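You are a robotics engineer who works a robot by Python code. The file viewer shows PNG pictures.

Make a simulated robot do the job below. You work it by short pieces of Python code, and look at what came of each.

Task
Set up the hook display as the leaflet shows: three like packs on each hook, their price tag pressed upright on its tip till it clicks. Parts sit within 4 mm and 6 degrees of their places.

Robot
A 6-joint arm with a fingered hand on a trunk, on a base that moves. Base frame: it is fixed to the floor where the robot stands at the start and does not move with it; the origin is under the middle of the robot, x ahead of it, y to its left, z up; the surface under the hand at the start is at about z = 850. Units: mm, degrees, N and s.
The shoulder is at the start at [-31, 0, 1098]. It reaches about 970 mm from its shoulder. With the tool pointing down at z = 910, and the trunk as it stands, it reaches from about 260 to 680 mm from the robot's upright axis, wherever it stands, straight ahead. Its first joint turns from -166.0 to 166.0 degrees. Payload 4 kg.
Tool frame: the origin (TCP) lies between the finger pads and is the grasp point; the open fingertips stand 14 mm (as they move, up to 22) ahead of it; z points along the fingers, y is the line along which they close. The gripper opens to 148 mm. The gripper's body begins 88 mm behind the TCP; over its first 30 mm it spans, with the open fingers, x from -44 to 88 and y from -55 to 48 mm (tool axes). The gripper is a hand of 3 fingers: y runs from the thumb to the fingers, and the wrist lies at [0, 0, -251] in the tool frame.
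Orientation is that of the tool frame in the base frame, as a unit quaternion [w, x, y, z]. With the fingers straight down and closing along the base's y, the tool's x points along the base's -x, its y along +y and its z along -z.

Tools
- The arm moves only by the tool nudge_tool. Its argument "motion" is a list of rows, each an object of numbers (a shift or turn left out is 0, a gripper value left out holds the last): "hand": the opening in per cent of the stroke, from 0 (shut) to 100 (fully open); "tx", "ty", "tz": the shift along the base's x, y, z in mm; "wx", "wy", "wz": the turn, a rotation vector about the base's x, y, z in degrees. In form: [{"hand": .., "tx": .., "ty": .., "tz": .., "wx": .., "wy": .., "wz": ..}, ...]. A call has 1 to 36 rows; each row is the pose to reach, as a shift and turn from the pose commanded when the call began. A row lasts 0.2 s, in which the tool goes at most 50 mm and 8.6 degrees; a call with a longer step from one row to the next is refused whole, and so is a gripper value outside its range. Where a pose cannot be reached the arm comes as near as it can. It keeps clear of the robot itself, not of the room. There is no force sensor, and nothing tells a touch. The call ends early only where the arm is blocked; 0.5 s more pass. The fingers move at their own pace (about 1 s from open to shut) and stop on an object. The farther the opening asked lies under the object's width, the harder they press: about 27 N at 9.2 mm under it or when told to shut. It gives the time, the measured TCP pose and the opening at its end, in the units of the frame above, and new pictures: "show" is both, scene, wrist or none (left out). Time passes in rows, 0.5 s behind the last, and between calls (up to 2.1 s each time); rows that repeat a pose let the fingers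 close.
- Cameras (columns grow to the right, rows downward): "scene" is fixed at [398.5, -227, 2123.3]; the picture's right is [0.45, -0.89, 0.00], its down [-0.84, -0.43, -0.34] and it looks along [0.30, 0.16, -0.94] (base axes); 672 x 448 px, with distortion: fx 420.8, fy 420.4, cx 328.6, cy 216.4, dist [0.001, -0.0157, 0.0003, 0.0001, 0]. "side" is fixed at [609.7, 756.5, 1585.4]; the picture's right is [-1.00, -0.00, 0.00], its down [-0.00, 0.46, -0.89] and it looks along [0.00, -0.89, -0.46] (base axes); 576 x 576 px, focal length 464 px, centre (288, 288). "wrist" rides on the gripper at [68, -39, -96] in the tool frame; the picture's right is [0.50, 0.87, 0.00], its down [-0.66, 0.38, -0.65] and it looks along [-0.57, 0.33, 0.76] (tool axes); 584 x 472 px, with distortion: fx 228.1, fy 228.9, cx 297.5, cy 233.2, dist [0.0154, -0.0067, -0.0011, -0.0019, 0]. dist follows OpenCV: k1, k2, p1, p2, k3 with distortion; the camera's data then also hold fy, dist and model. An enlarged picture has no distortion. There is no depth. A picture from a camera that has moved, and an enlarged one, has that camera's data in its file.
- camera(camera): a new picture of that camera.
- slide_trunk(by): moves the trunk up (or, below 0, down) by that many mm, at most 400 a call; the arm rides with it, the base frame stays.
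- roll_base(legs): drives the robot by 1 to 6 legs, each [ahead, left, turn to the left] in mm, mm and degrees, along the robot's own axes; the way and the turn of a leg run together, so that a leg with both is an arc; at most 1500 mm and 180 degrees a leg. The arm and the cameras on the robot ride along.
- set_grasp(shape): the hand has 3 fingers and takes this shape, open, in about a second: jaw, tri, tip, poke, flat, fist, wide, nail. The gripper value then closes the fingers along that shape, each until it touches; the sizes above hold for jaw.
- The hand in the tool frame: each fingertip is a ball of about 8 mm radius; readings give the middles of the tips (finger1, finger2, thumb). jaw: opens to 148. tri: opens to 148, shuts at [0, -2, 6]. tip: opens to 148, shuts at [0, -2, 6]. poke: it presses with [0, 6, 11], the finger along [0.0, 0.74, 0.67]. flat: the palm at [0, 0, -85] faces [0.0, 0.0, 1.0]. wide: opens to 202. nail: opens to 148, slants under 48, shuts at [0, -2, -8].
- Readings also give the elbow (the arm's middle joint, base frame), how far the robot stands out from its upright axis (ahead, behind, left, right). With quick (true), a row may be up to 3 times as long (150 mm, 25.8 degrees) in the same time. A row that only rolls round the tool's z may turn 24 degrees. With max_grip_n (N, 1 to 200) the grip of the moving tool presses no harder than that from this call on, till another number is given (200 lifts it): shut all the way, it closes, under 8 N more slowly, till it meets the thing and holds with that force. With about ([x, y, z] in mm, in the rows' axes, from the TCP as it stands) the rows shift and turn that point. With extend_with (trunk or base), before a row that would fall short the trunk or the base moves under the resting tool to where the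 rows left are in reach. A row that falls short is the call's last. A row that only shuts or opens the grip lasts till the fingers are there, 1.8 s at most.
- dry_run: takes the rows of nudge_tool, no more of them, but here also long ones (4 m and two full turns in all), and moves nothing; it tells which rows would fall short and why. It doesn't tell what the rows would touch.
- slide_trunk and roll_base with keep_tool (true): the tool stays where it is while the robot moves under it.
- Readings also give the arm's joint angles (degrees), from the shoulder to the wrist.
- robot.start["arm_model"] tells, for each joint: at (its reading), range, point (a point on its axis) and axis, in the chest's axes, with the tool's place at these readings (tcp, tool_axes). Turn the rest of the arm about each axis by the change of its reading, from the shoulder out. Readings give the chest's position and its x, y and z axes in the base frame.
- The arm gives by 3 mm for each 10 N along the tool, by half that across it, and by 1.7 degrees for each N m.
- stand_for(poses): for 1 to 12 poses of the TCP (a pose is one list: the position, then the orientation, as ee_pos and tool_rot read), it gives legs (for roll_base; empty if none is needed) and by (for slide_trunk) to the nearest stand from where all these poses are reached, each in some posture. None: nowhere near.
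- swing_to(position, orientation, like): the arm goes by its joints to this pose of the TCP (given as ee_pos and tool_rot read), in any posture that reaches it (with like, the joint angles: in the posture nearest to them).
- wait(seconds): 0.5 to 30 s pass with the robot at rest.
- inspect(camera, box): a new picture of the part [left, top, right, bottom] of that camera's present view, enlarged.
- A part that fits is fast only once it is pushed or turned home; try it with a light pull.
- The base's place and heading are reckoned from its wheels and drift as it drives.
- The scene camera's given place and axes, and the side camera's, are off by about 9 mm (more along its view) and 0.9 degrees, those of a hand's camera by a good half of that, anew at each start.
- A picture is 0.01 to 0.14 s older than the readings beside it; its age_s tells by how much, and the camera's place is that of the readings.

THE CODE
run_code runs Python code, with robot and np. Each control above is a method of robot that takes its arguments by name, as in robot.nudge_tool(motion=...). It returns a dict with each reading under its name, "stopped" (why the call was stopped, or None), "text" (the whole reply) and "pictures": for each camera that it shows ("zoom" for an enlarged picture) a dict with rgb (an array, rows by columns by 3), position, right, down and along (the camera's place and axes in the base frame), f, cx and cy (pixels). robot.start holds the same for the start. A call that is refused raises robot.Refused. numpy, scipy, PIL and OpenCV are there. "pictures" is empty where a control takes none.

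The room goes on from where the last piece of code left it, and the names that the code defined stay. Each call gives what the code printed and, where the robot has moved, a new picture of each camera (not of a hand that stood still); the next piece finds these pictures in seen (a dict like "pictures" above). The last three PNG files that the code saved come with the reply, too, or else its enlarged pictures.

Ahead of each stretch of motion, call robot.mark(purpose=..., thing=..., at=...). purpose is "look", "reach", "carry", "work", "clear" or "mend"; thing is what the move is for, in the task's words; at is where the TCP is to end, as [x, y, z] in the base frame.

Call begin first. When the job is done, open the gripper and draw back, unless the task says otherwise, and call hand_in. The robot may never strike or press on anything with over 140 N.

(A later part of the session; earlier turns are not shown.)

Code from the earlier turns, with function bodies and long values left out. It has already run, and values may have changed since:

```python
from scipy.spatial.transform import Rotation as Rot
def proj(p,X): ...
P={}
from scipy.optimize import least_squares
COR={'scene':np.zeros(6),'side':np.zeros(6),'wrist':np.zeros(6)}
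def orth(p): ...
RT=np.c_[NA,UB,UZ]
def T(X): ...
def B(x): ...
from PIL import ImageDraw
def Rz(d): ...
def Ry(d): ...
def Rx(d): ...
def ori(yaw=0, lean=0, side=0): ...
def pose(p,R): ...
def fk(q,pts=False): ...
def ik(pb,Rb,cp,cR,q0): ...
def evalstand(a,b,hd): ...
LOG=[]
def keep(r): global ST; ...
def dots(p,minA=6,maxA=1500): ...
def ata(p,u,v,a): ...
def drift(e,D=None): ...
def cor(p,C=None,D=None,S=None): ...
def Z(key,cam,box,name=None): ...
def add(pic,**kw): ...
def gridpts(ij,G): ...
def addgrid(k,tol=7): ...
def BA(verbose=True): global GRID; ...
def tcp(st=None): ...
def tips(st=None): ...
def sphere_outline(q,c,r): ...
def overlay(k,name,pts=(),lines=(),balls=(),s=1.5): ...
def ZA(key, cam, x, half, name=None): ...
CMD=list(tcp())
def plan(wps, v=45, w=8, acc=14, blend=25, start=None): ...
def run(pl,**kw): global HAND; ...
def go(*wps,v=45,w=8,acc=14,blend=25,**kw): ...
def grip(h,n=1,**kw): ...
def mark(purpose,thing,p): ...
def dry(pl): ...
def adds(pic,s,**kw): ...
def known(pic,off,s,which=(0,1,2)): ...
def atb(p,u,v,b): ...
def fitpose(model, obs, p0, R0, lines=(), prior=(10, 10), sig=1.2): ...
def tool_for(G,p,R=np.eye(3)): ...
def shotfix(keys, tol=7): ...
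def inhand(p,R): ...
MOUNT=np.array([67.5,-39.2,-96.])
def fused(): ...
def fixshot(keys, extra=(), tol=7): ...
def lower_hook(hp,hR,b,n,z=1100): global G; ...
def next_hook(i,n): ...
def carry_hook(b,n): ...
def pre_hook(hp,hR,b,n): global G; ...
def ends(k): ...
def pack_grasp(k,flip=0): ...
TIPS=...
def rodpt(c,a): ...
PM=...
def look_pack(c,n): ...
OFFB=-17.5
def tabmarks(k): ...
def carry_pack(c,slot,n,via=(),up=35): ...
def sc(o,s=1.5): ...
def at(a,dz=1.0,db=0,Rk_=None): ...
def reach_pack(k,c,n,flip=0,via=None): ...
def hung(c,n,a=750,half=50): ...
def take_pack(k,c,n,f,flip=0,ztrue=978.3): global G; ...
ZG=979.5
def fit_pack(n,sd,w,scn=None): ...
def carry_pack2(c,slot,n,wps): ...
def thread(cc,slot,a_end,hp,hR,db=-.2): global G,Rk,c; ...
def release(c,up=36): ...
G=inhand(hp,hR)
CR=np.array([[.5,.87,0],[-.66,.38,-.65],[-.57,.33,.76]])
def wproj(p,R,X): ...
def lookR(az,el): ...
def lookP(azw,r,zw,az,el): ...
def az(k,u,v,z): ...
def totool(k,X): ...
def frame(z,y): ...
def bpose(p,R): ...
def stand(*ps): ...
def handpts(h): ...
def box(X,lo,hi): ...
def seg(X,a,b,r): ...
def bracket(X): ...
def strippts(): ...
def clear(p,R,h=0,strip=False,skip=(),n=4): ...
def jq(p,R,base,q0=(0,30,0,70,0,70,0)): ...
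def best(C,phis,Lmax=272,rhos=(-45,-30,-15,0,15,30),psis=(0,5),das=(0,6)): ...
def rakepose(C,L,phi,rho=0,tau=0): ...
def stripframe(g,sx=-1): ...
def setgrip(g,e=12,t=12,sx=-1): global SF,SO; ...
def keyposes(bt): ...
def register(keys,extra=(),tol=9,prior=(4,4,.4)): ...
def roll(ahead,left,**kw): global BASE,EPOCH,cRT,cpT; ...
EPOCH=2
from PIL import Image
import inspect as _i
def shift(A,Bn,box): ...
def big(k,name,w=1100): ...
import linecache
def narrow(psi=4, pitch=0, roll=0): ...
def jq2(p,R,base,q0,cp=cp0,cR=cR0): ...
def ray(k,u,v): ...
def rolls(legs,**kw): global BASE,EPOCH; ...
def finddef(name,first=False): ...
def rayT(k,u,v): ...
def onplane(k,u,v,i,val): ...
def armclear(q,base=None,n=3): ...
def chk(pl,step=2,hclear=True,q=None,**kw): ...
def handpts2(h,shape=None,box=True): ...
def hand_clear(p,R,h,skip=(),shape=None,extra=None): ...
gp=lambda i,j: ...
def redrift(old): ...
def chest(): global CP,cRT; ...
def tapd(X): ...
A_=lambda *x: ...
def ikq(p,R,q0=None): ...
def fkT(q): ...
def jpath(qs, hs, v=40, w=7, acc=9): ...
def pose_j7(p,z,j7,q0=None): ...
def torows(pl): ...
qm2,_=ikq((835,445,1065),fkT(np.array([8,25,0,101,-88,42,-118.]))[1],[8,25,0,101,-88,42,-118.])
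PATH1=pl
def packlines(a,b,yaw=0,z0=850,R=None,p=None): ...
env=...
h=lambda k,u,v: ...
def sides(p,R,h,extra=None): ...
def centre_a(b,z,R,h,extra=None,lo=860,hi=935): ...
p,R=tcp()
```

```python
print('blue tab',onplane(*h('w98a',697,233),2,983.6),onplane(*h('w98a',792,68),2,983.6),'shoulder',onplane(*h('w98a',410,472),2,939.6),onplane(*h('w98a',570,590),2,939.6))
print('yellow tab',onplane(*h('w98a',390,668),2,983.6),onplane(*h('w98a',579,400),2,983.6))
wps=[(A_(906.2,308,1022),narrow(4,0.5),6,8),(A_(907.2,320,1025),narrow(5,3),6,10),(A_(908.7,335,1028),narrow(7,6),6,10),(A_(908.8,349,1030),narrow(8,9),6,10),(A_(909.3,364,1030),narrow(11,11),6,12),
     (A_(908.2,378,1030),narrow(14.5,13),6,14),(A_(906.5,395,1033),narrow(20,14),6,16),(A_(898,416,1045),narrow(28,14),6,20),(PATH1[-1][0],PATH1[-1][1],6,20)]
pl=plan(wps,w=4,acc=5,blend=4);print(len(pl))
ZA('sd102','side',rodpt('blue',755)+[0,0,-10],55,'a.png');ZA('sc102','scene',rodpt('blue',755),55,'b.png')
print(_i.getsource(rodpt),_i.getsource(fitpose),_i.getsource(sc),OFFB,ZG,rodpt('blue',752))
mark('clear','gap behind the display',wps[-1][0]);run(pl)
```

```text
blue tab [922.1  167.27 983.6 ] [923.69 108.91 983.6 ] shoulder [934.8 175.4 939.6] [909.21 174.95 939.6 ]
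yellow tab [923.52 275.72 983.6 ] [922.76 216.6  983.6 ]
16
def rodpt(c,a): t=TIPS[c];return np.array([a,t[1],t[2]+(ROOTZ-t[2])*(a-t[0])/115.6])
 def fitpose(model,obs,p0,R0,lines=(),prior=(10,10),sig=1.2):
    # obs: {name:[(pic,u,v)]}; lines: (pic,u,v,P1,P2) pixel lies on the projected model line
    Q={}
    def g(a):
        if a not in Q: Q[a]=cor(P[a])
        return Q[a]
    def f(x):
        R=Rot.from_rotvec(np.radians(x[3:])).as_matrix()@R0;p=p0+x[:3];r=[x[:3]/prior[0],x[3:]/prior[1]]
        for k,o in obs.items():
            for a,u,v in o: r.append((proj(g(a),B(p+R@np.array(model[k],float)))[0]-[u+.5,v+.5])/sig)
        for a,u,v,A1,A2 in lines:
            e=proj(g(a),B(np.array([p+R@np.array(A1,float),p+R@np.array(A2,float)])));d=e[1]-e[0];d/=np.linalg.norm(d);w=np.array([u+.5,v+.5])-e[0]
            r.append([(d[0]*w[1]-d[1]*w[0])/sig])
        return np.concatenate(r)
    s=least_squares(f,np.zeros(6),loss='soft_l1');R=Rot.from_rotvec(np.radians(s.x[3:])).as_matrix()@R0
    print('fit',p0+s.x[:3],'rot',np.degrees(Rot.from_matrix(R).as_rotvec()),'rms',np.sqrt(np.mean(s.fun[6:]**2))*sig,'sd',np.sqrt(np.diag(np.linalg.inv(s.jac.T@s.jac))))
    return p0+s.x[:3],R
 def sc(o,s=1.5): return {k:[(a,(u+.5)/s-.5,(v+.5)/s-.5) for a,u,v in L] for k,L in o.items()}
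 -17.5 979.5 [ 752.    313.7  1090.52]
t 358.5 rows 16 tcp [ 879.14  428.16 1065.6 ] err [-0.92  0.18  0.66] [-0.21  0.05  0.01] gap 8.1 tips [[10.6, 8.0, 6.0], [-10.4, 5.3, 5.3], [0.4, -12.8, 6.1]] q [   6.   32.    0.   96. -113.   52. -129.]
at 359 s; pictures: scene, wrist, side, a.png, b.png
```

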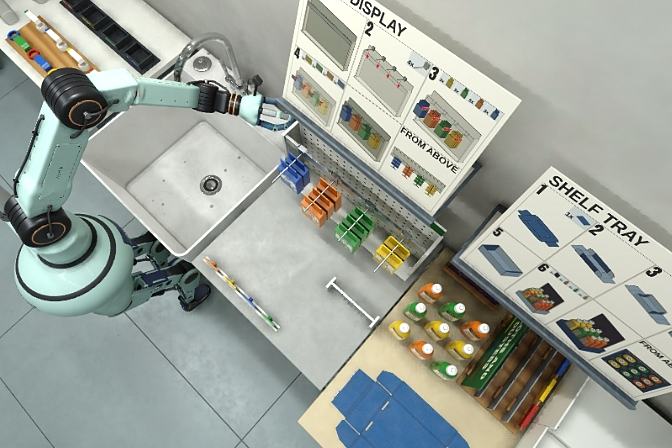

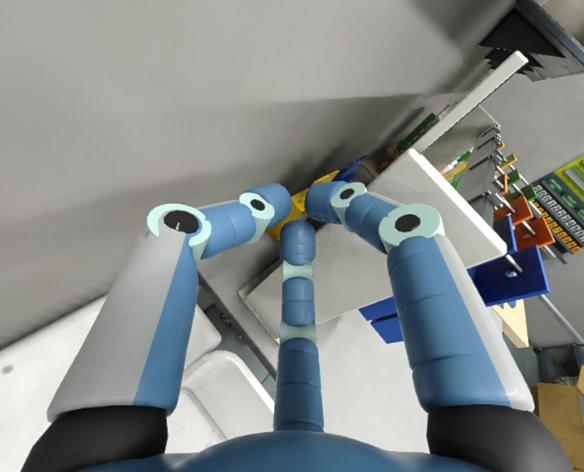

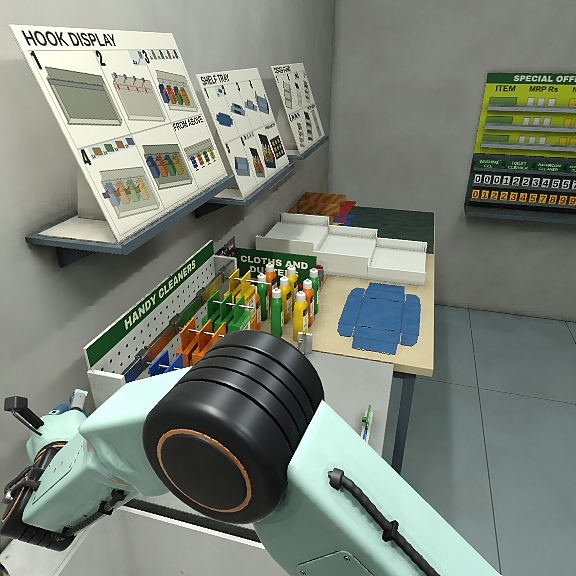

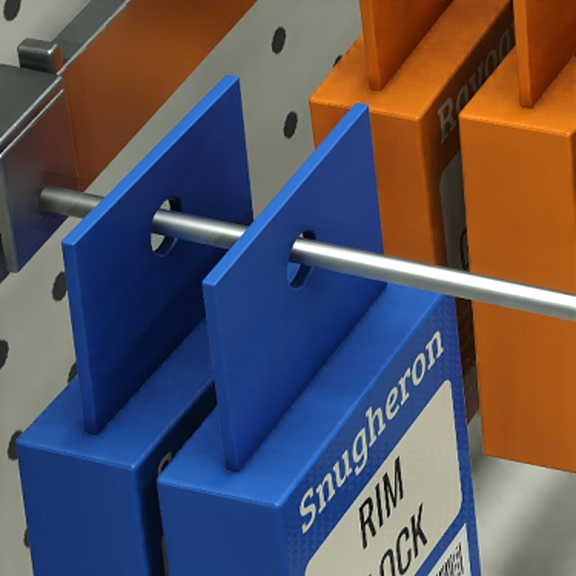

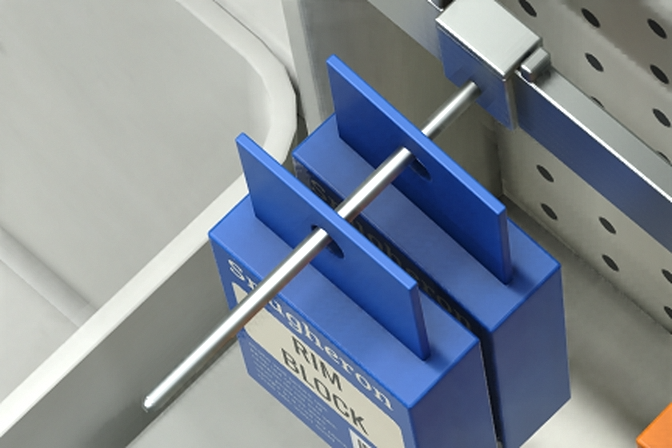

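```python
M_=dict(TN=(0,29.7,15.6),TF=(0,-29.7,15.6),SNP=(-12.7,35.7,-28.3),SNW=(12.7,35.7,-28.3),SFP=(-12.7,-35.7,-28.3),SFW=(12.7,-35.7,-28.3),LNP=(-12.7,35.7,-118),LNW=(12.7,35.7,-118))
obsY=[('TN',*h('w98a',390,668)),('TF',*h('w98a',579,400)),('SFW',*h('w98a',311,600)),('SFP',*h('w98a',484,728)),('LNW',*h('w97a',92,785)),('LNP',*h('w97a',165,876)),('SNP',*h('w97a',392,630)),('TN',*h('w97a',503,383)),('TF',*h('w97a',698,287)),('LNP',*h('w100',416,657)),('SNP',*h('w100',484,553)),('SNW',*h('w100',418,536))]
obsB=[('TN',*h('w98a',697,233)),('TF',*h('w98a',792,68)),('SNW',*h('w98a',410,472)),('SNP',*h('w98a',570,590)),('SFW',*h('w98a',557,260)),('SFP',*h('w98a',697,363)),('TN',*h('w97a',820,224)),('TF',*h('w97a',940,156)),('SFP',*h('w97a',850,336))]
s_=584/1100
obsY+=[('TN','w83a',629*s_,482*s_),('TF','w83a',757*s_,660*s_),('SNW','w83a',459*s_,279*s_),('SFP','w83a',535*s_,601*s_),('LNP','w83a',66*s_,199*s_)]
obsB+=[('TN','w83a',845*s_,776*s_),('SNW','w83a',664*s_,610*s_),('SFP','w83a',737*s_,826*s_)]
known=[(*h('w97b',395,460),(871.2,385,1112.6)),(*h('w97b',792,888),(806.3,385,1112.6))]
shots=sorted({P[o[1]]['shot'] for o in obsY+obsB});print(shots)
def fj(x,verbose=False):
    S={s:x[6+6*i:12+6*i] for i,s in enumerate(shots)};com=x[-6:];r=[com/[1,1,1,.15,.15,.15]]
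    r+=[S[s]/[.8,.8,.8,.1,.1,.1] for s in shots];S={s:S[s]+com for s in S};Q={}
    for ob,o in ((obsY,x[:3]),(obsB,x[3:6])):
        for nm,k,u,v in ob:
            if k not in Q: Q[k]=cor(P[k],None,None,S)
            e=proj(Q[k],B(A_(o[0],o[1],968)+Rz(o[2])@A_(*M_[nm])))[0]-[u+.5,v+.5];r.append(e/(.5 if k=='w100' else 1.3))
            if verbose: print(nm,k,np.round(e,1))
    for k,u,v,X in known: r.append((proj(cor(P[k],None,None,S),B(A_(*X)))[0]-[u+.5,v+.5])/2)
    return np.concatenate(r)
o=least_squares(fj,np.r_[922.7,247,0,922.3,140,0,np.zeros(6*len(shots)+6)],loss='soft_l1');print(o.x[:6],np.sqrt(np.diag(np.linalg.inv(o.jac.T@o.jac)))[:6],np.sqrt(np.mean(o.fun**2)));print(o.x[6:].reshape(-1,6))
YP,BP=o.x[:3].copy(),o.x[3:6].copy()
hp,hR=fitpose(PM,{'TL':[('sd102',208,282),('sc102',240,135),('w96a',530/1.8,436/1.8)],'TR':[('sd102',362,104),('sc102',413,281),('w96a',377/1.8,521/1.8)],'BFL':[('sd102',279,507),('sc102',210,236),('w96a',548/1.8,244/1.8)],'BBL':[('sd102',158,479)],'BFR':[('sc102',410,410)]},rodpt('blue',752)-[0,0,3],np.eye(3))
```

```text
['w118', 'w141', 'w142', 'w145']
[922.75 248.24  -0.57 922.61 141.29   1.23] [0.6  0.82 0.26 0.78 1.09 0.29] 1.7710499716518
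[[ 0.18  0.33 -0.85  0.1  -0.02 -0.02]
 [ 0.19 -0.34 -0.1  -0.03 -0.01 -0.  ]
 [ 0.04  0.47  0.73 -0.03  0.03 -0.  ]
 [-0.81 -0.12 -0.02 -0.01  0.01 -0.  ]
 [-0.26  0.49 -0.25 -0.01  0.02 -0.05]]
fit [ 752.76  312.71 1087.38] rot [-0.31 -0.62 -0.6 ] rms 1.2322177813335045 sd [0.12 0.16 0.21 0.36 0.31 0.24]
at 359 s; pictures: none, as the robot has not moved
```

```python
for l in LOG:
    if 236<l['clock']<266: print(l['clock'],l['finger_gap'],l['fingertips'])
print(G, hp)
big('w80','a.png',900);big('sd80','b.png',800)
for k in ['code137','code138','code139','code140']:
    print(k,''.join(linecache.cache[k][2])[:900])
```

```text
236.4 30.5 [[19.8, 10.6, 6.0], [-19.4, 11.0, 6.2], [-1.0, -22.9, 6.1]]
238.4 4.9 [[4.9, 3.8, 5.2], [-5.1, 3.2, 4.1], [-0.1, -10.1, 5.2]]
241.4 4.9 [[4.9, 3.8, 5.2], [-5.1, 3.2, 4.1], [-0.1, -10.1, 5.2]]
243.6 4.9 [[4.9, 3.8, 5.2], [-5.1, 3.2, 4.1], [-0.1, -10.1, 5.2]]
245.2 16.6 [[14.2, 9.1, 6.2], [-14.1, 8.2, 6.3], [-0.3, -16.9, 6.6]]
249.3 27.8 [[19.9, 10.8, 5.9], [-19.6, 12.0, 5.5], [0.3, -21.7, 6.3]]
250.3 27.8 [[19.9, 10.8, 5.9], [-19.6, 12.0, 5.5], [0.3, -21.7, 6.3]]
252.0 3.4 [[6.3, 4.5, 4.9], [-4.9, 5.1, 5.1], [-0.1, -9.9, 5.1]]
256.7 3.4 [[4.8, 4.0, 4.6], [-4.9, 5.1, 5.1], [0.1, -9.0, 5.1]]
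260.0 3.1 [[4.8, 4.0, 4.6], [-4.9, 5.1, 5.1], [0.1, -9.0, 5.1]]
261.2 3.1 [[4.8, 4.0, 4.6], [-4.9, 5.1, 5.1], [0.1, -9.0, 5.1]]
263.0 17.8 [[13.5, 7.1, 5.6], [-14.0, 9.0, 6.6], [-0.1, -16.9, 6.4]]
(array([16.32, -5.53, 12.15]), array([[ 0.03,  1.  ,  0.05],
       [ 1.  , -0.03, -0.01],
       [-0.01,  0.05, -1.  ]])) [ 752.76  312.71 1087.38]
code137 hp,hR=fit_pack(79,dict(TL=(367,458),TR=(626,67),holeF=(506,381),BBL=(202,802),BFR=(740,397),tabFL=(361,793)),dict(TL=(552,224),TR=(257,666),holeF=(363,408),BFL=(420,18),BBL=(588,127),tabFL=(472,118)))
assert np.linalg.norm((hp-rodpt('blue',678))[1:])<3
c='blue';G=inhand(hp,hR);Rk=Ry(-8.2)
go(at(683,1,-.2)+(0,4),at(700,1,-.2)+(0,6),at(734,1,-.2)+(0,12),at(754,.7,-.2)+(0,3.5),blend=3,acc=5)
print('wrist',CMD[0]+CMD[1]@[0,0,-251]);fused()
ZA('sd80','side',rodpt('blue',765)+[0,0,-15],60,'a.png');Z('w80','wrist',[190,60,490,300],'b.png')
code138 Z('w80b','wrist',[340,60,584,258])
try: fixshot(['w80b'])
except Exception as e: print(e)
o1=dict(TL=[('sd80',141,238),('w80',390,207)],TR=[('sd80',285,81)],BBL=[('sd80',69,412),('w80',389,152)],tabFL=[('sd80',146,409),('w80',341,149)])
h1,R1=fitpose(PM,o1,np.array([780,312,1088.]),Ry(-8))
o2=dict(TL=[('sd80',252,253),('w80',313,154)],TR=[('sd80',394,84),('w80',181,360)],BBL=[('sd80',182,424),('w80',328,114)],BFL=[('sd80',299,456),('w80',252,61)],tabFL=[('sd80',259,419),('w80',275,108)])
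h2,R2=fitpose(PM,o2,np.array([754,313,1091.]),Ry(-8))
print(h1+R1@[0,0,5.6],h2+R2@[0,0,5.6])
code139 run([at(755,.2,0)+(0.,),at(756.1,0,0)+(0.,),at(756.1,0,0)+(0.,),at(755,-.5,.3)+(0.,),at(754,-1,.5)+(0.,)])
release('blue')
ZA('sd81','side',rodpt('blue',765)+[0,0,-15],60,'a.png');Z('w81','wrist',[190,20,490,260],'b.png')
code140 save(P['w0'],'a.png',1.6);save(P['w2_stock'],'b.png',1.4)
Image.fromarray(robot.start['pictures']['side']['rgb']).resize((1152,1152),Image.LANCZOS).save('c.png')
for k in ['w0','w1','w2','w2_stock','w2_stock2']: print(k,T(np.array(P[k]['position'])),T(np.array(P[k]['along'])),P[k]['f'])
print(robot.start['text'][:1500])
at 359 s; pictures: a.png, b.png
```

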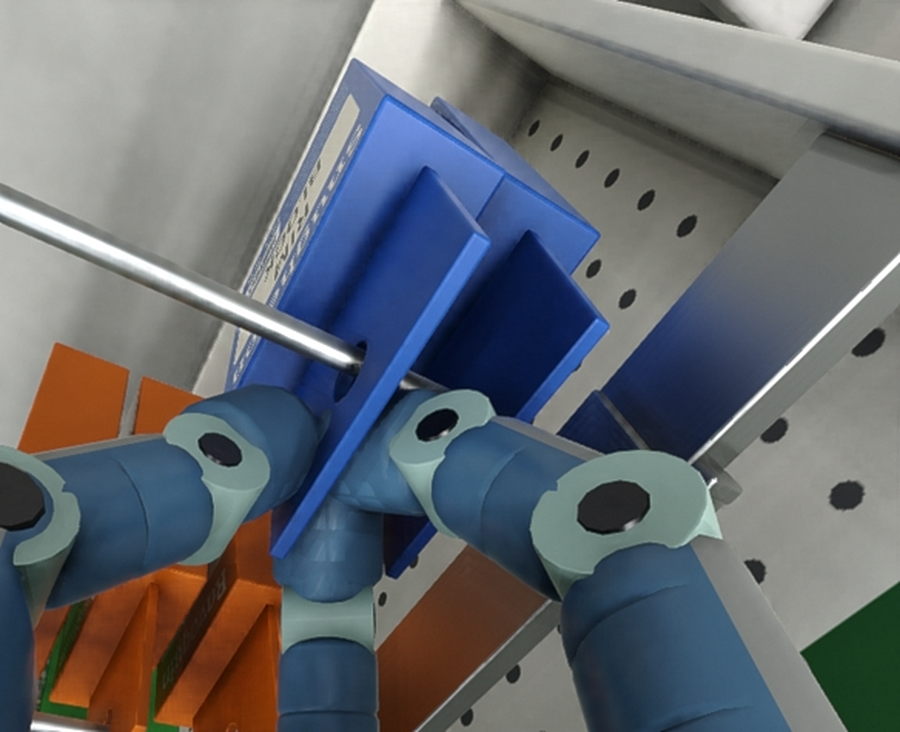

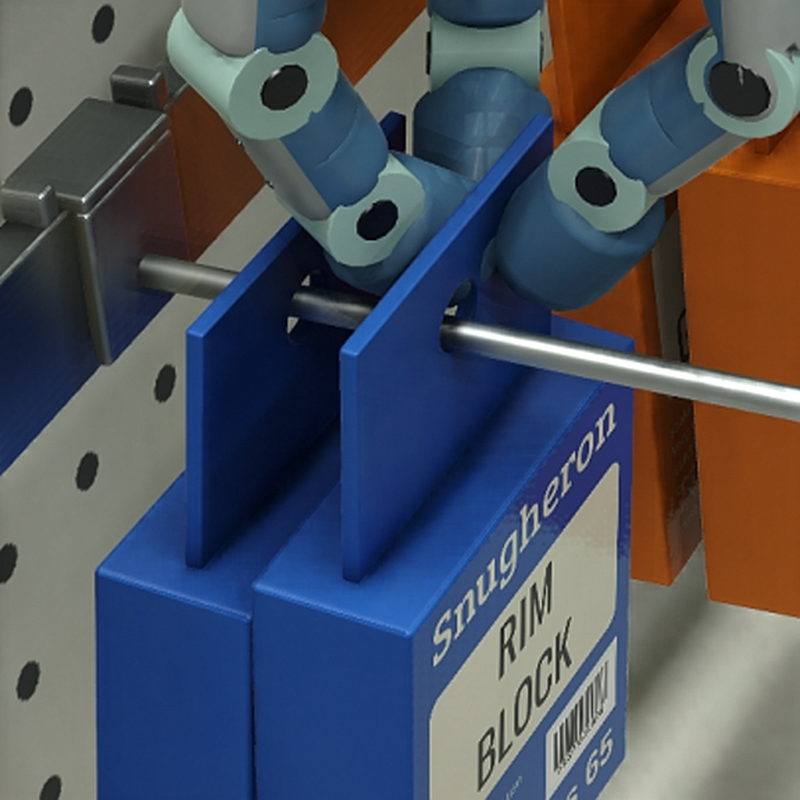

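```python
HPB,HRB=hp.copy(),hR.copy()
Rg=ori(-90.6,5,-8)
nipW=A_(752.7,334.5,1094.7)
pg=nipW-Rg@A_(0,-2.8,5.2);print(pg)
pre=pg+A_(-1,2,32)
q_now,_=ikq(CMD[0],CMD[1]);qpre,e=ikq(pre,Rg,[33,20,0,70,0,80,-33]);qg,e2=ikq(pg,Rg,qpre);print(np.round(qpre),np.round(qg),armclear(qg),armclear(qpre),hand_clear(pg,Rg,9,skip=('hung',))[:3])
qmid,_=ikq((712,410,1150),ori(-70,5,-10),qpre)
wp=jpath([q_now,qm2,np.array([17,11,0,96,-22,48,-80.]),qmid,qpre],[6,6,8,10,10]);pl=plan(wp,v=40,w=7.5,acc=9,blend=0.01);print(len(pl));chk(pl);dry(pl)
```

```text
[ 755.04  335.23 1100.08]
[ 33.  32.   0.  54.   1.  78. -33.] [ 33.  32.   0.  59.   1.  73. -33.] [(20.7, 'shelf', 'wrist'), (30.3, 'bracket', 'wrist'), (176.3, 'wall', 'wrist')] [(22.1, 'shelf', 'wrist'), (46.3, 'bracket', 'wrist'), (177.3, 'wall', 'wrist')] [(13.0, 'shelf', 'neck'), (26.0, 'post', 'f1'), (47.8, 'bracket', 'neck')]
34
0 [ 878.  428. 1065.] [   7   32   96 -112   51 -129] 0.0 [(31.7, 'tap', 'fore'), (167.6, 'wall', 'wrist')] [(24.6, 'post', 'f1'), (26.6, 'panel', 'f1')]
2 [ 868.  430. 1064.] [   6   31   96 -105   49 -129] 0.0 [(31.1, 'tap', 'fore'), (168.3, 'wall', 'wrist')] [(24.8, 'post', 'f1'), (26.8, 'panel', 'f1')]
4 [ 852.  437. 1062.] [   6   28   96  -93   45 -127] 0.0 [(31.0, 'tap', 'fore'), (171.6, 'wall', 'wrist')] [(30.9, 'post', 'f1'), (36.2, 'panel', 'f1')]
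6 [ 833.  446. 1065.] [   6   25   96  -81   44 -125] 0.0 [(26.2, 'tap', 'wrist'), (177.2, 'wall', 'wrist')] [(39.6, 'post', 'f1'), (49.8, 'post', 'thumb')]
8 [ 814.  450. 1072.] [   7   22   96  -70   44 -121] 0.0 [(32.3, 'tap', 'wrist'), (184.7, 'wall', 'wrist')] [(44.8, 'post', 'f1'), (51.6, 'post', 'thumb')]
10 [ 797.  452. 1080.] [   8   19   96  -61   44 -116] 0.0 [(50.0, 'tap', 'wrist'), (194.2, 'wall', 'wrist')] [(51.0, 'post', 'thumb'), (51.5, 'post', 'f1')]
12 [ 781.  453. 1087.] [   9   17   96  -53   45 -110] 0.0 [(71.4, 'tap', 'wrist'), (205.0, 'wall', 'wrist')] [(51.9, 'post', 'thumb'), (62.0, 'post', 'f1')]
14 [ 766.  454. 1095.] [  11   15   96  -45   45 -103] 0.0 [(94.4, 'tap', 'wrist'), (212.6, 'shelf', 'wrist')] [(56.7, 'post', 'thumb'), (73.4, 'post', 'f2')]
16 [ 753.  456. 1100.] [ 12  13  96 -37  46 -96] 0.0 [(116.9, 'tap', 'wrist'), (202.6, 'shelf', 'wrist')] [(65.3, 'post', 'thumb'), (78.5, 'post', 'f2')]
18 [ 741.  457. 1103.] [ 14  12  96 -30  47 -89] 0.0 [(137.9, 'tap', 'wrist'), (192.8, 'shelf', 'wrist')] [(76.9, 'post', 'thumb'), (79.0, 'hung', 'thumb')]
20 [ 729.  457. 1102.] [ 17  11  96 -23  48 -81] 0.0 [(156.1, 'tap', 'wrist'), (182.3, 'shelf', 'wrist')] [(77.0, 'hung', 'thumb'), (88.4, 'post', 'f2')]
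22 [ 718.  453. 1100.] [ 19  11  95 -17  50 -74] 0.0 [(167.4, 'shelf', 'wrist'), (174.6, 'tap', 'wrist')] [(72.5, 'hung', 'thumb'), (87.3, 'post', 'f2')]
24 [ 711.  444. 1109.] [ 22  12  91 -11  56 -66] 0.0 [(146.1, 'shelf', 'wrist'), (171.5, 'bracket', 'wrist')] [(66.9, 'hung', 'thumb'), (80.2, 'post', 'f2')]
26 [ 708.  431. 1126.] [ 25  14  84  -6  63 -58] 0.0 [(122.2, 'shelf', 'wrist'), (144.1, 'bracket', 'wrist')] [(62.2, 'hung', 'thumb'), (65.9, 'hung', 'f2')]
28 [ 712.  410. 1150.] [ 28  17  76  -2  70 -48] 0.0 [(97.7, 'shelf', 'wrist'), (122.0, 'bracket', 'wrist')] [(51.5, 'hung', 'f2'), (53.4, 'hung', 'thumb')]
30 [ 734.  372. 1150.] [ 32  24  64   0  75 -39] 0.0 [(58.3, 'shelf', 'wrist'), (85.3, 'bracket', 'wrist')] [(26.9, 'hung', 'f2'), (26.9, 'shelf', 'palm')]
32 [ 751.  342. 1135.] [ 33  31  56   1  77 -34] 0.0 [(25.9, 'shelf', 'wrist'), (51.5, 'bracket', 'wrist')] [(6.1, 'hung', 'thumb'), (6.9, 'hung', 'f1')]
33 [ 754.  337. 1132.] [ 33  32  54   1  78 -33] 0.0 [(22.0, 'shelf', 'wrist'), (46.2, 'bracket', 'wrist')] [(3.3, 'hung', 'thumb'), (3.4, 'hung', 'f1')]
every row is in reach
fingertips at the last pose, as now bent (base frame): [[831.0, 139.0, 1124.0], [825.0, 118.0, 1127.0], [809.0, 134.0, 1124.0]]
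at 359 s; pictures: scene, wrist, side
```

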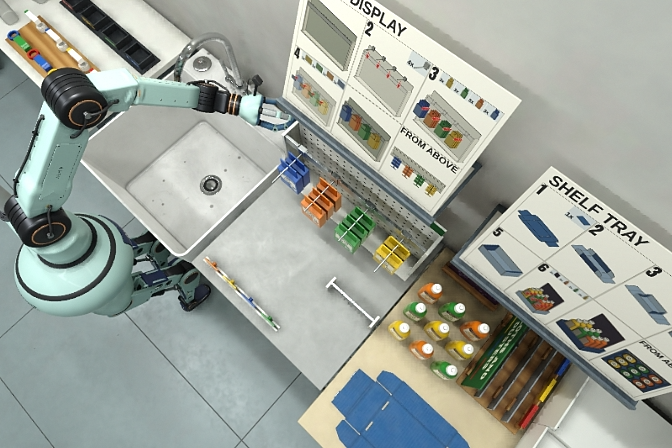

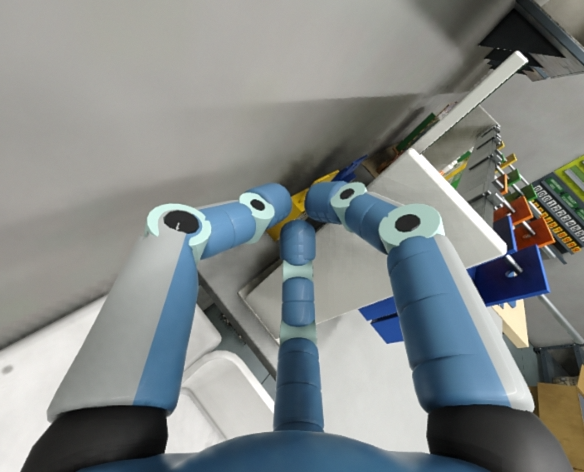

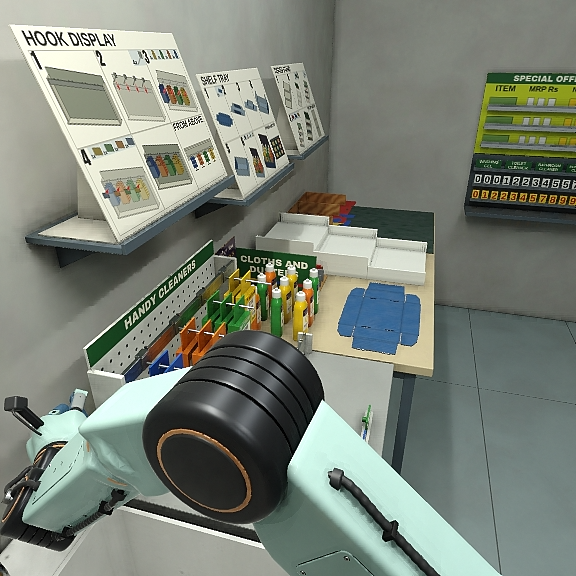

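```python
mark('reach','front blue pack, borrowed as a reach aid',pg)
run(pl);PATH2=pl
f=fused()
Z('w103','wrist',[190,90,430,290]);overlay('w103','a.png',lines=packlines(0,0,R=HRB,p=HPB)+[[TIPS['blue'],rodpt('blue',805)]],s=2)
Z('w103b','wrist',[340,60,584,300],'b.png')
ZA('sc103','scene',A_(750,330,1110),55);overlay('sc103','c.png',balls=[(x,9) for x in tips()])
```

```text
t 365.8 rows 34 tcp [ 753.01  337.37 1130.  ] err [-1.07  0.17 -2.03] [ 0.27  0.1  -0.04] gap 12.5 tips [[13.5, 8.0, 5.8], [-13.3, 7.8, 6.1], [0.4, -14.6, 5.5]] q [ 34.  32.   0.  55.   1.  78. -33.]
read-CMD [-1.07  0.17 -2.03] cam-CMD [-1.58 -0.99 -0.82]
at 366 s; pictures: scene, wrist, side, a.png, b.png, c.png
```

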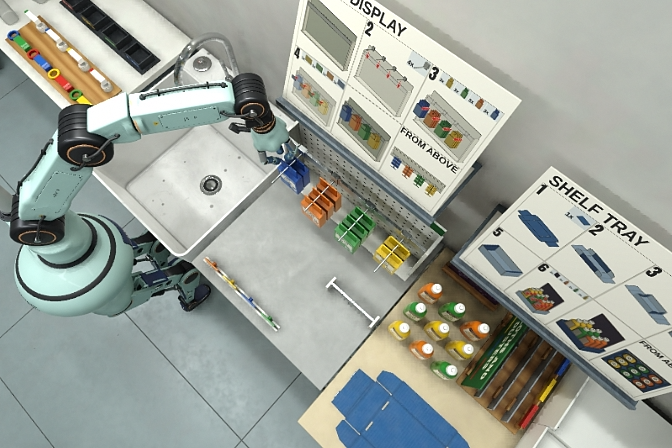

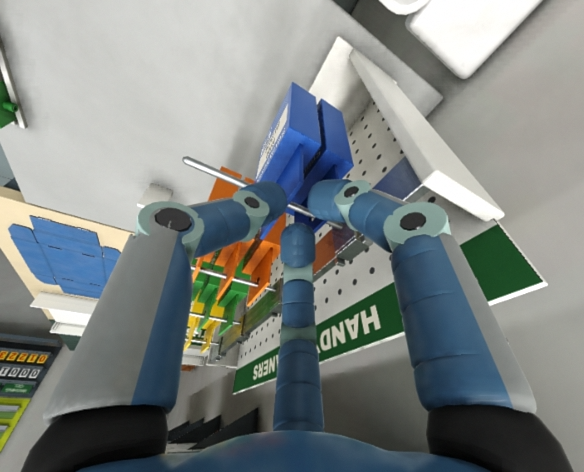

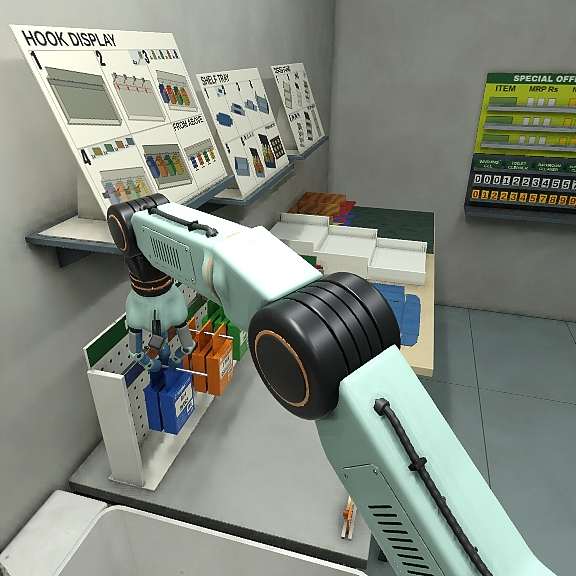

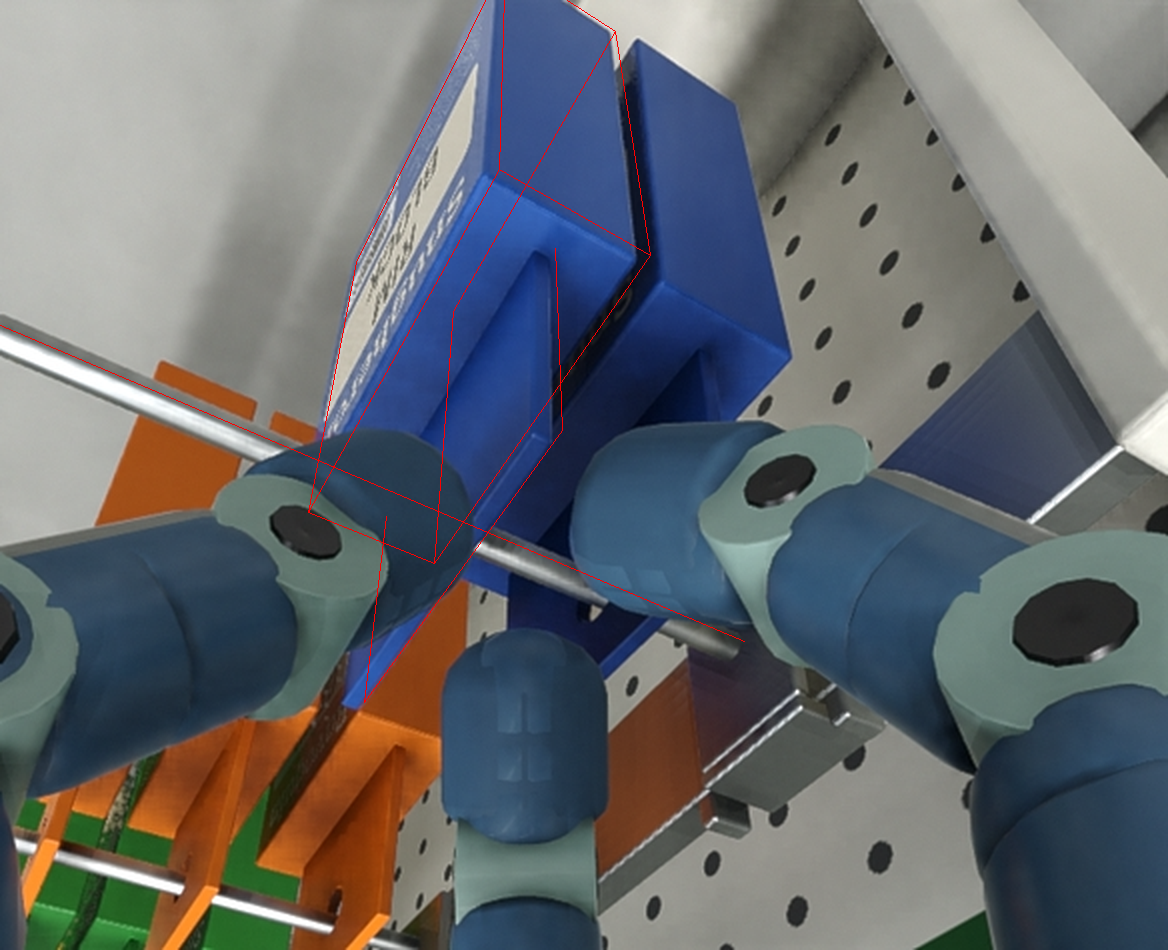

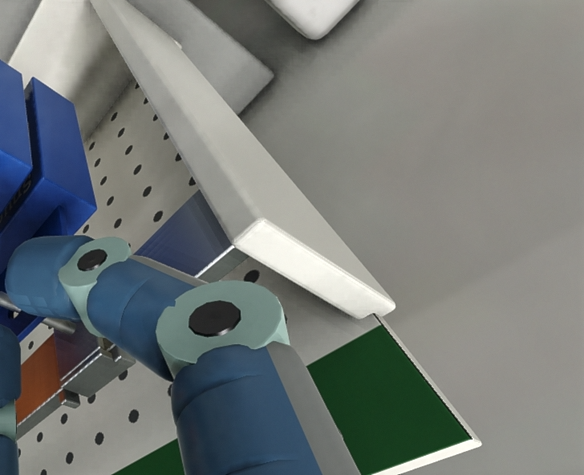

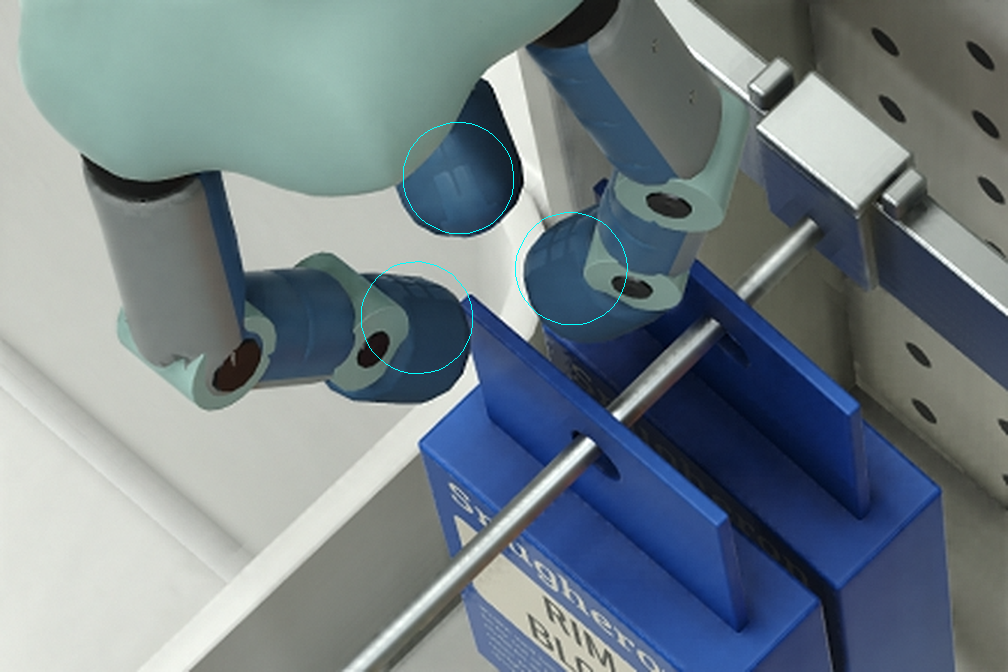

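```python
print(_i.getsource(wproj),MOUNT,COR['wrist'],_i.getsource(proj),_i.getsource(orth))
w=robot.camera(camera='wrist')['pictures']['wrist']
Rm=[];
for k in ['w103','w100','w98','w97','w95','w94']:
    pass
p,R=tcp();Rd,td=drift(EPOCH)
print((RT.T@Rd@orth(w).T).T@R)
```

```text
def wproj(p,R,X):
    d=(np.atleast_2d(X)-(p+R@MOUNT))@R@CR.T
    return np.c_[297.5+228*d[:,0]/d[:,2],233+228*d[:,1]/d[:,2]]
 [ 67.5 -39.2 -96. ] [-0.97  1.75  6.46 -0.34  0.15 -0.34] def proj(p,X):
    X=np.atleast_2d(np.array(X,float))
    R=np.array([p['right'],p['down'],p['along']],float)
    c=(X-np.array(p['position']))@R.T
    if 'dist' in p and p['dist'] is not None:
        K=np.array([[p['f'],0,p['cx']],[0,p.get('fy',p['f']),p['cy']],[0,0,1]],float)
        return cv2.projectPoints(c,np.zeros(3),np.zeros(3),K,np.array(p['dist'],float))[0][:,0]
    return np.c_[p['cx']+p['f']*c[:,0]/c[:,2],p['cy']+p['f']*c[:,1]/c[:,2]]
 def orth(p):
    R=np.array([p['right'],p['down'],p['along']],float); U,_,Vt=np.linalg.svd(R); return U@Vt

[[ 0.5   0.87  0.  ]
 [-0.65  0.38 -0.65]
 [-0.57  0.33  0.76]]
at 366 s; pictures: none, as the robot has not moved
```

```python
U_,_s,Vt_=np.linalg.svd(CR);CRo=U_@Vt_
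def toolcam(k):
    c=COR['wrist'];q=dict(P[k]);q['position']=MOUNT+CRo.T@c[:3];q['right'],q['down'],q['along']=Rot.from_rotvec(np.radians(c[3:])).as_matrix()@CRo;return q
PMX=dict(PM);PMX.update(LFR=(-12.7,-35.7,-118),LBR=(12.7,-35.7,-118),tabL=(0,29.8,-28.3),tabR=(0,-29.8,-28.3),tabFR=(-1.4,-29.8,-28.3))
def fit_tool(obs,p0,R0,lines=(),prior=(6,8),sig=1.2,verbose=True):
    def f(x):
        R=Rot.from_rotvec(np.radians(x[3:])).as_matrix()@R0;p=p0+x[:3];r=[x[:3]/prior[0],x[3:]/prior[1]]
        for nm,k,u,v in obs: r.append((proj(toolcam(k),p+R@A_(*PMX[nm]))[0]-[u+.5,v+.5])/sig)
        for k,u,v,a1,a2 in lines:
            e=proj(toolcam(k),np.array([p+R@A_(*a1),p+R@A_(*a2)]));d=e[1]-e[0];d/=np.linalg.norm(d);w=A_(u+.5,v+.5)-e[0];r.append([(d[0]*w[1]-d[1]*w[0])/sig])
        return np.concatenate(r)
    s=least_squares(f,np.zeros(6),loss='soft_l1');R=Rot.from_rotvec(np.radians(s.x[3:])).as_matrix()@R0;p=p0+s.x[:3]
    if verbose: print('in hand',np.round(p,1),'dx',np.round(s.x,1),'rms',round(np.sqrt(np.mean(s.fun[6:]**2))*sig,2),'sd',np.round(np.sqrt(np.diag(np.linalg.inv(s.jac.T@s.jac))),1))
    return p,R
def ovl_tool(k,name,lines=(),s=2,pts=()):
    q=toolcam(k);im=Image.fromarray(q['rgb']);im=im.resize((int(im.width*s),int(im.height*s)),Image.LANCZOS);d=ImageDraw.Draw(im)
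    for L in lines: d.line([tuple(x) for x in proj(q,np.array(L))*s],fill='red')
    for x in pts:
        u,v=proj(q,x)[0]*s;d.line([u-6,v,u+6,v],fill='magenta');d.line([u,v-6,u,v+6],fill='magenta')
    im.save(name)
g0=inhand(HPB,HRB)
g=fit_tool([('TL',*h('w103',542,434)),('TR',*h('w103',350,706)),('BFL',*h('w103',484,174)),('BBL',*h('w103',634,256)),('tabL',*h('w103',541,253)),('LBL',*h('w103',613,36))],*g0,prior=(4,1))
print('hand really at',HPB-CMD[1]@g[0],'cmd',CMD[0],'diff',HPB-CMD[1]@g[0]-CMD[0])
ZA('sd103','side',A_(752,330,1112),40);overlay('sd103','a.png',balls=[(CMD[0]+CMD[1]@A_(*t),9) for t in ST['fingertips']])
```

```text
in hand [-18.3  -5.1  46.5] dx [-0.2  0.1 -0.8 -1.   0.2 -0.4] rms 0.73 sd [0.4 0.3 0.8 0.3 0.3 0.4]
hand really at [ 754.02  337.33 1131.15] cmd [ 754.07  337.2  1132.03] diff [-0.05  0.13 -0.88]
at 366 s; pictures: a.png
```

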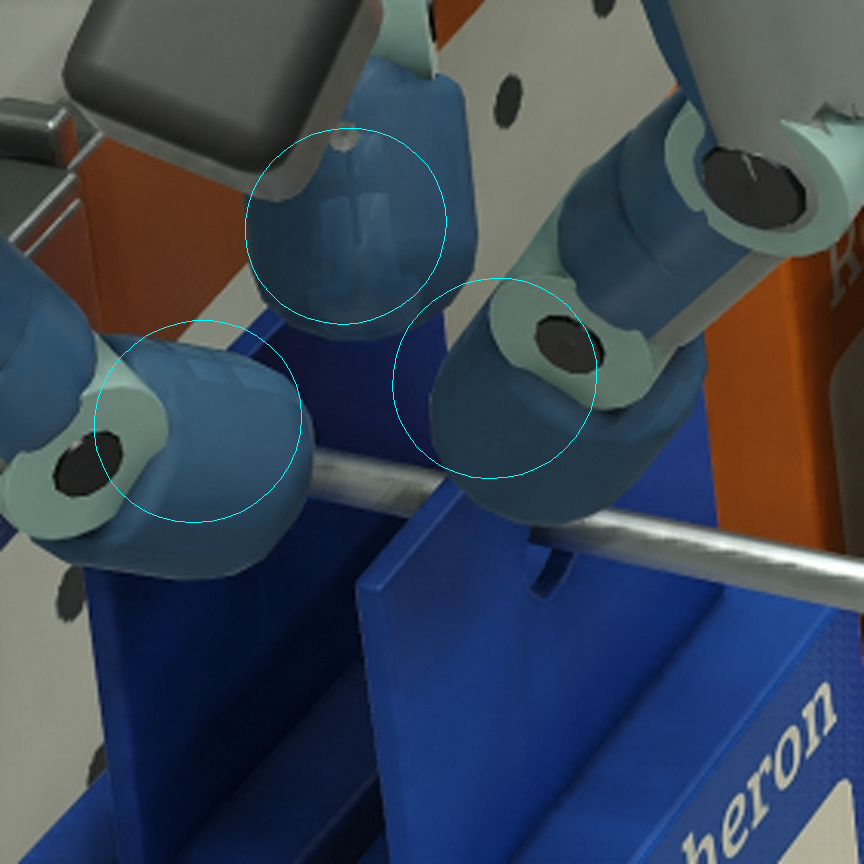

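```python
pg=A_(752.7,333.5,1095.2)-Rg@A_(0,-3.3,5.2)+A_(.6,0,1.5);print(pg)
go((pg+A_(-.3,.8,12),Rg,10,9),(pg,Rg,10,4),blend=3,acc=5);f=fused()
Z('w104','wrist',[190,70,430,270],'a.png')
grip(0,n=3,max_grip_n=24)
Z('w104b','wrist',[190,20,430,260],'b.png');ZA('sd104','side',A_(752,330,1095),45,'c.png')
```

```text
[ 756.13  334.23 1102.12]
t 367.6 rows 7 tcp [ 755.32  334.88 1099.8 ] err [-0.81  0.65 -2.32] [0.1  0.08 0.03] gap 12.9 tips [[13.5, 8.0, 5.8], [-12.3, 7.0, 4.8], [0.4, -14.6, 5.5]] q [ 33.  33.   0.  58.   1.  73. -33.]
read-CMD [-0.81  0.65 -2.32] cam-CMD [ 1.16 -0.28 -1.46]
t 368.9 rows 3 tcp [ 755.92  335.76 1099.8 ] err [-0.22  1.54 -2.32] [ 0.27  0.1  -0.04] gap 1.4 tips [[4.6, 4.1, 5.0], [-4.9, 3.7, 4.8], [-0.3, -8.9, 6.4]] q [ 33.  33.   0.  58.   1.  74. -33.]
at 369 s; pictures: scene, wrist, side, a.png, b.png, c.png
```

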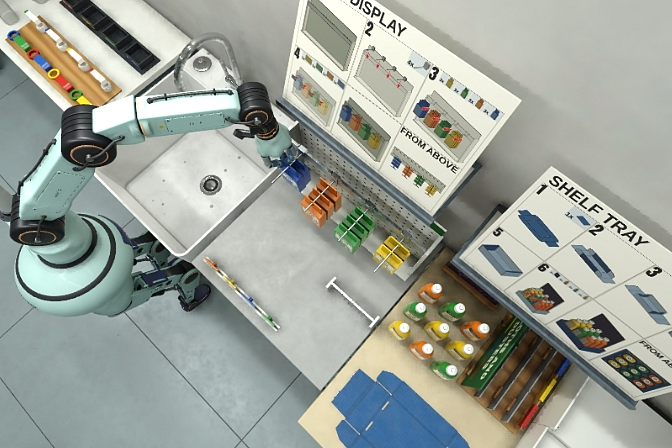

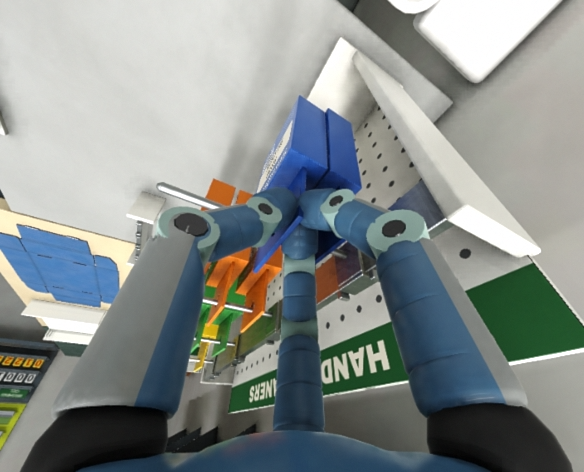

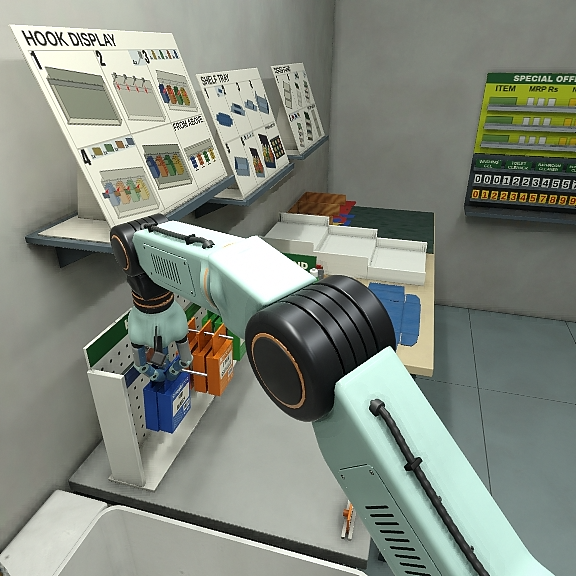

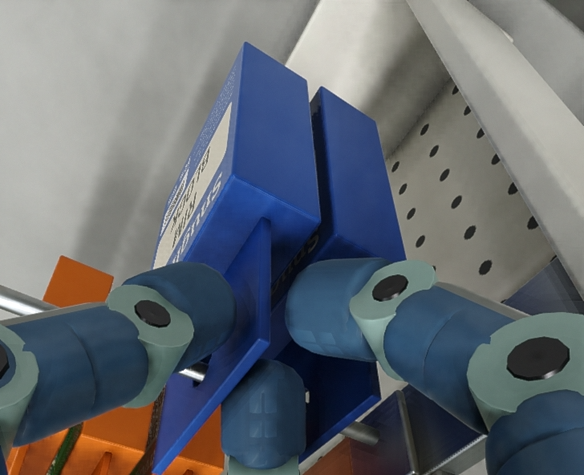

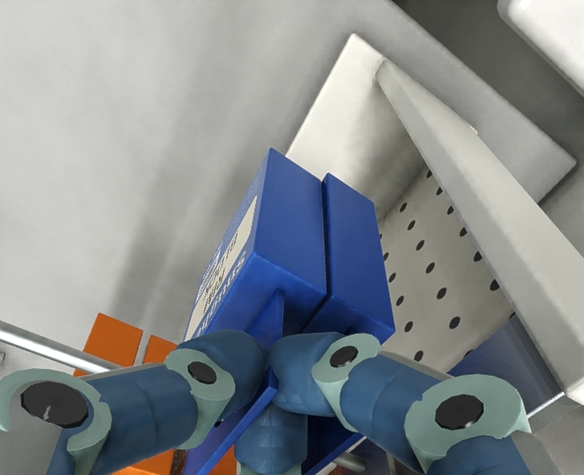

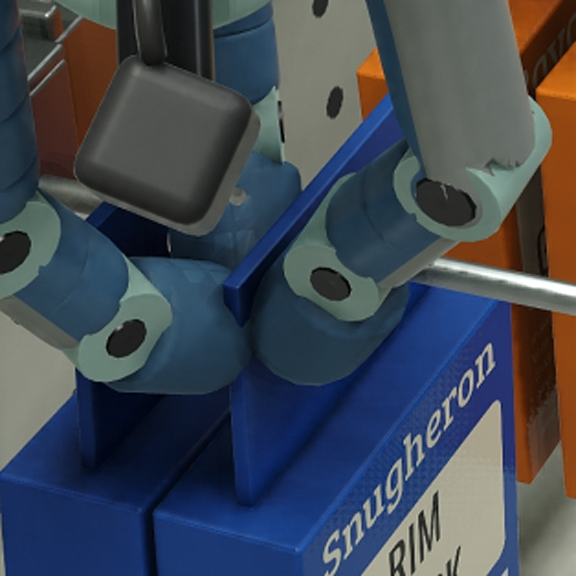

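```python
Z('w104c','wrist',[240,80,370,290]);
g0=inhand(HPB,HRB)
g1=fit_tool([('BFL','w104b',253,253),('BBL','w104b',327,293),('LFL','w104b',271,148),('LBL','w104b',321,181),('tabL','w104b',279,290),('TL','w104b',275,391)],*g0)
def showgrip(g):
    ax=-g[1][:,2];n=g[1][:,0];print('axis in hand: up(+x) %.1f deg, to thumb %.1f deg; roll %.1f'%(np.degrees(np.arcsin(ax[0])),np.degrees(np.arcsin(-ax[1])),np.degrees(np.arcsin(n[0]))),
       'nip in pack',np.round(g[1].T@(A_(0,-2.5,5.2)-g[0]),1),'far low edge',np.round(g[0]+g[1]@A_(0,-35.9,-118.2),1),'far top edge',np.round(g[0]+g[1]@A_(0,35.9,-118.2),1))
showgrip(g0);showgrip(g1)
ovl_tool('w104c','a.png',packlines(0,0,R=g1[1],p=g1[0]))
print('hole in world',CMD[0]+CMD[1]@g1[0])
```

```text
in hand [-20.1  -3.5  14.4] dx [-0.8  1.2 -2.9 -4.1  0.3 -0.4] rms 0.84 sd [0.8 0.8 1.7 0.3 0.4 1. ]
axis in hand: up(+x) 7.6 deg, to thumb 4.4 deg; roll -0.1 nip in pack [ 1.2 20.8  9.5] far low edge [-39.2 -14.2 138.8] far top edge [ 32.  -13.4 129.3]
axis in hand: up(+x) 7.9 deg, to thumb 0.4 deg; roll 0.3 nip in pack [ 1.1 21.2  6.3] far low edge [-39.4  -4.2 136.4] far top edge [ 31.7  -4.5 126.5]
hole in world [ 753.69  312.28 1090.42]
at 369 s; pictures: a.png
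```

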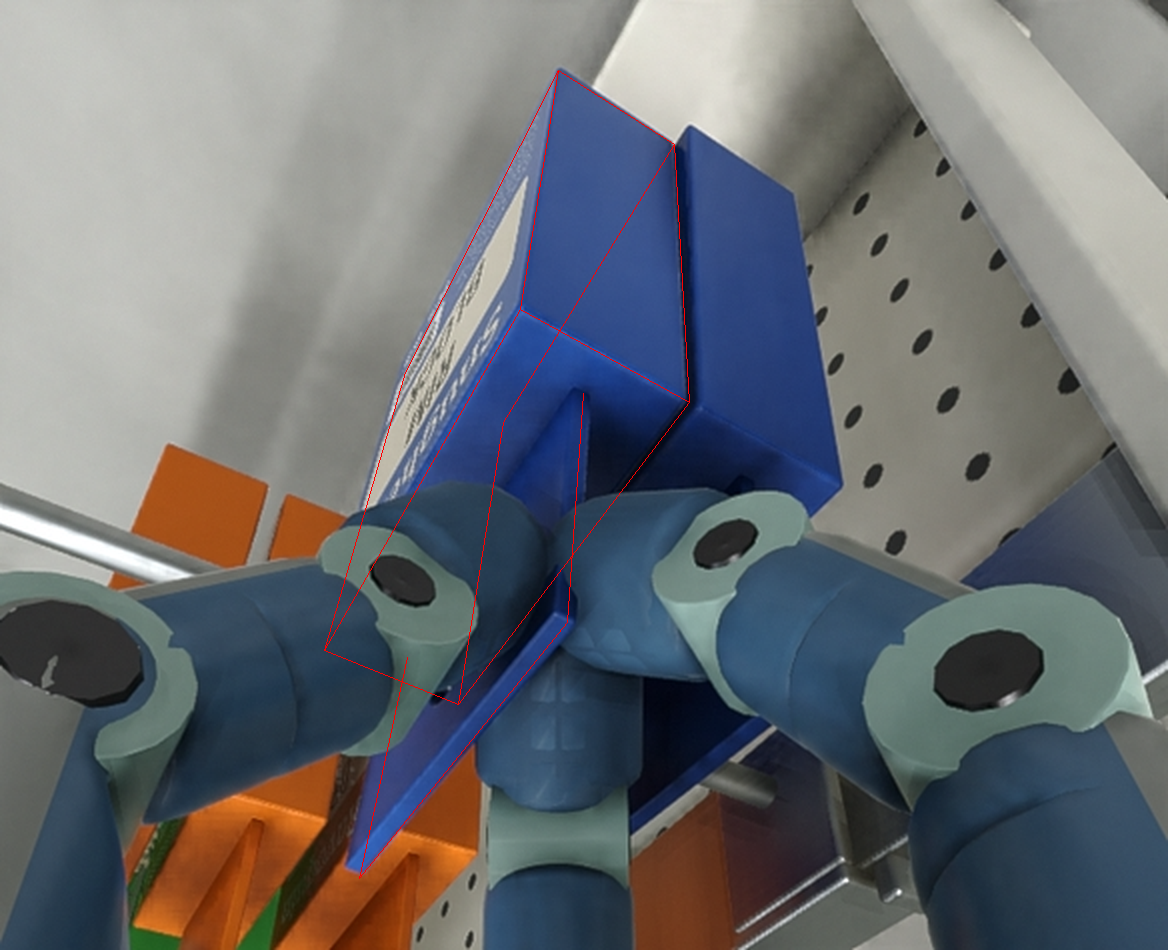

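```python
p0=CMD[0].copy()
mark('carry','front blue pack, borrowed as a reach aid',p0+A_(-95,15,5))
go((p0+A_(-2.5,.8,2),Rg,0,3),(p0+A_(-20,1,1.9),Rg,0,9),(p0+A_(-70,1,1),Rg,0,12),(p0+A_(-84,2,1),Rg,0,12),(p0+A_(-95,15,5),Rg,0,12),blend=3,acc=5)
Z('w105','wrist',[240,80,370,290]);ovl_tool('w105','a.png',packlines(0,0,R=g1[1],p=g1[0]))
ZA('sc105','scene',rodpt('blue',745),65);overlay('sc105','b.png',pts=[TIPS['blue'],A_(783,343,1103.5),A_(783,283.5,1103.5)])
ZA('sd105','side',CMD[0]+A_(0,-20,-65),85);overlay('sd105','c.png',lines=packlines(0,0,R=CMD[1]@g1[1],p=CMD[0]+CMD[1]@g1[0]))
```

```text
t 371.7 rows 12 tcp [ 660.38  348.38 1106.6 ] err [-0.75 -0.85 -0.52] [0.1  0.08 0.03] gap 2.1 tips [[4.6, 4.1, 5.0], [-4.9, 3.7, 4.8], [-0.3, -8.9, 6.4]] q [ 38.  18.   0.  83.   3.  64. -39.]
at 372 s; pictures: scene, wrist, side, a.png, b.png, c.png
```

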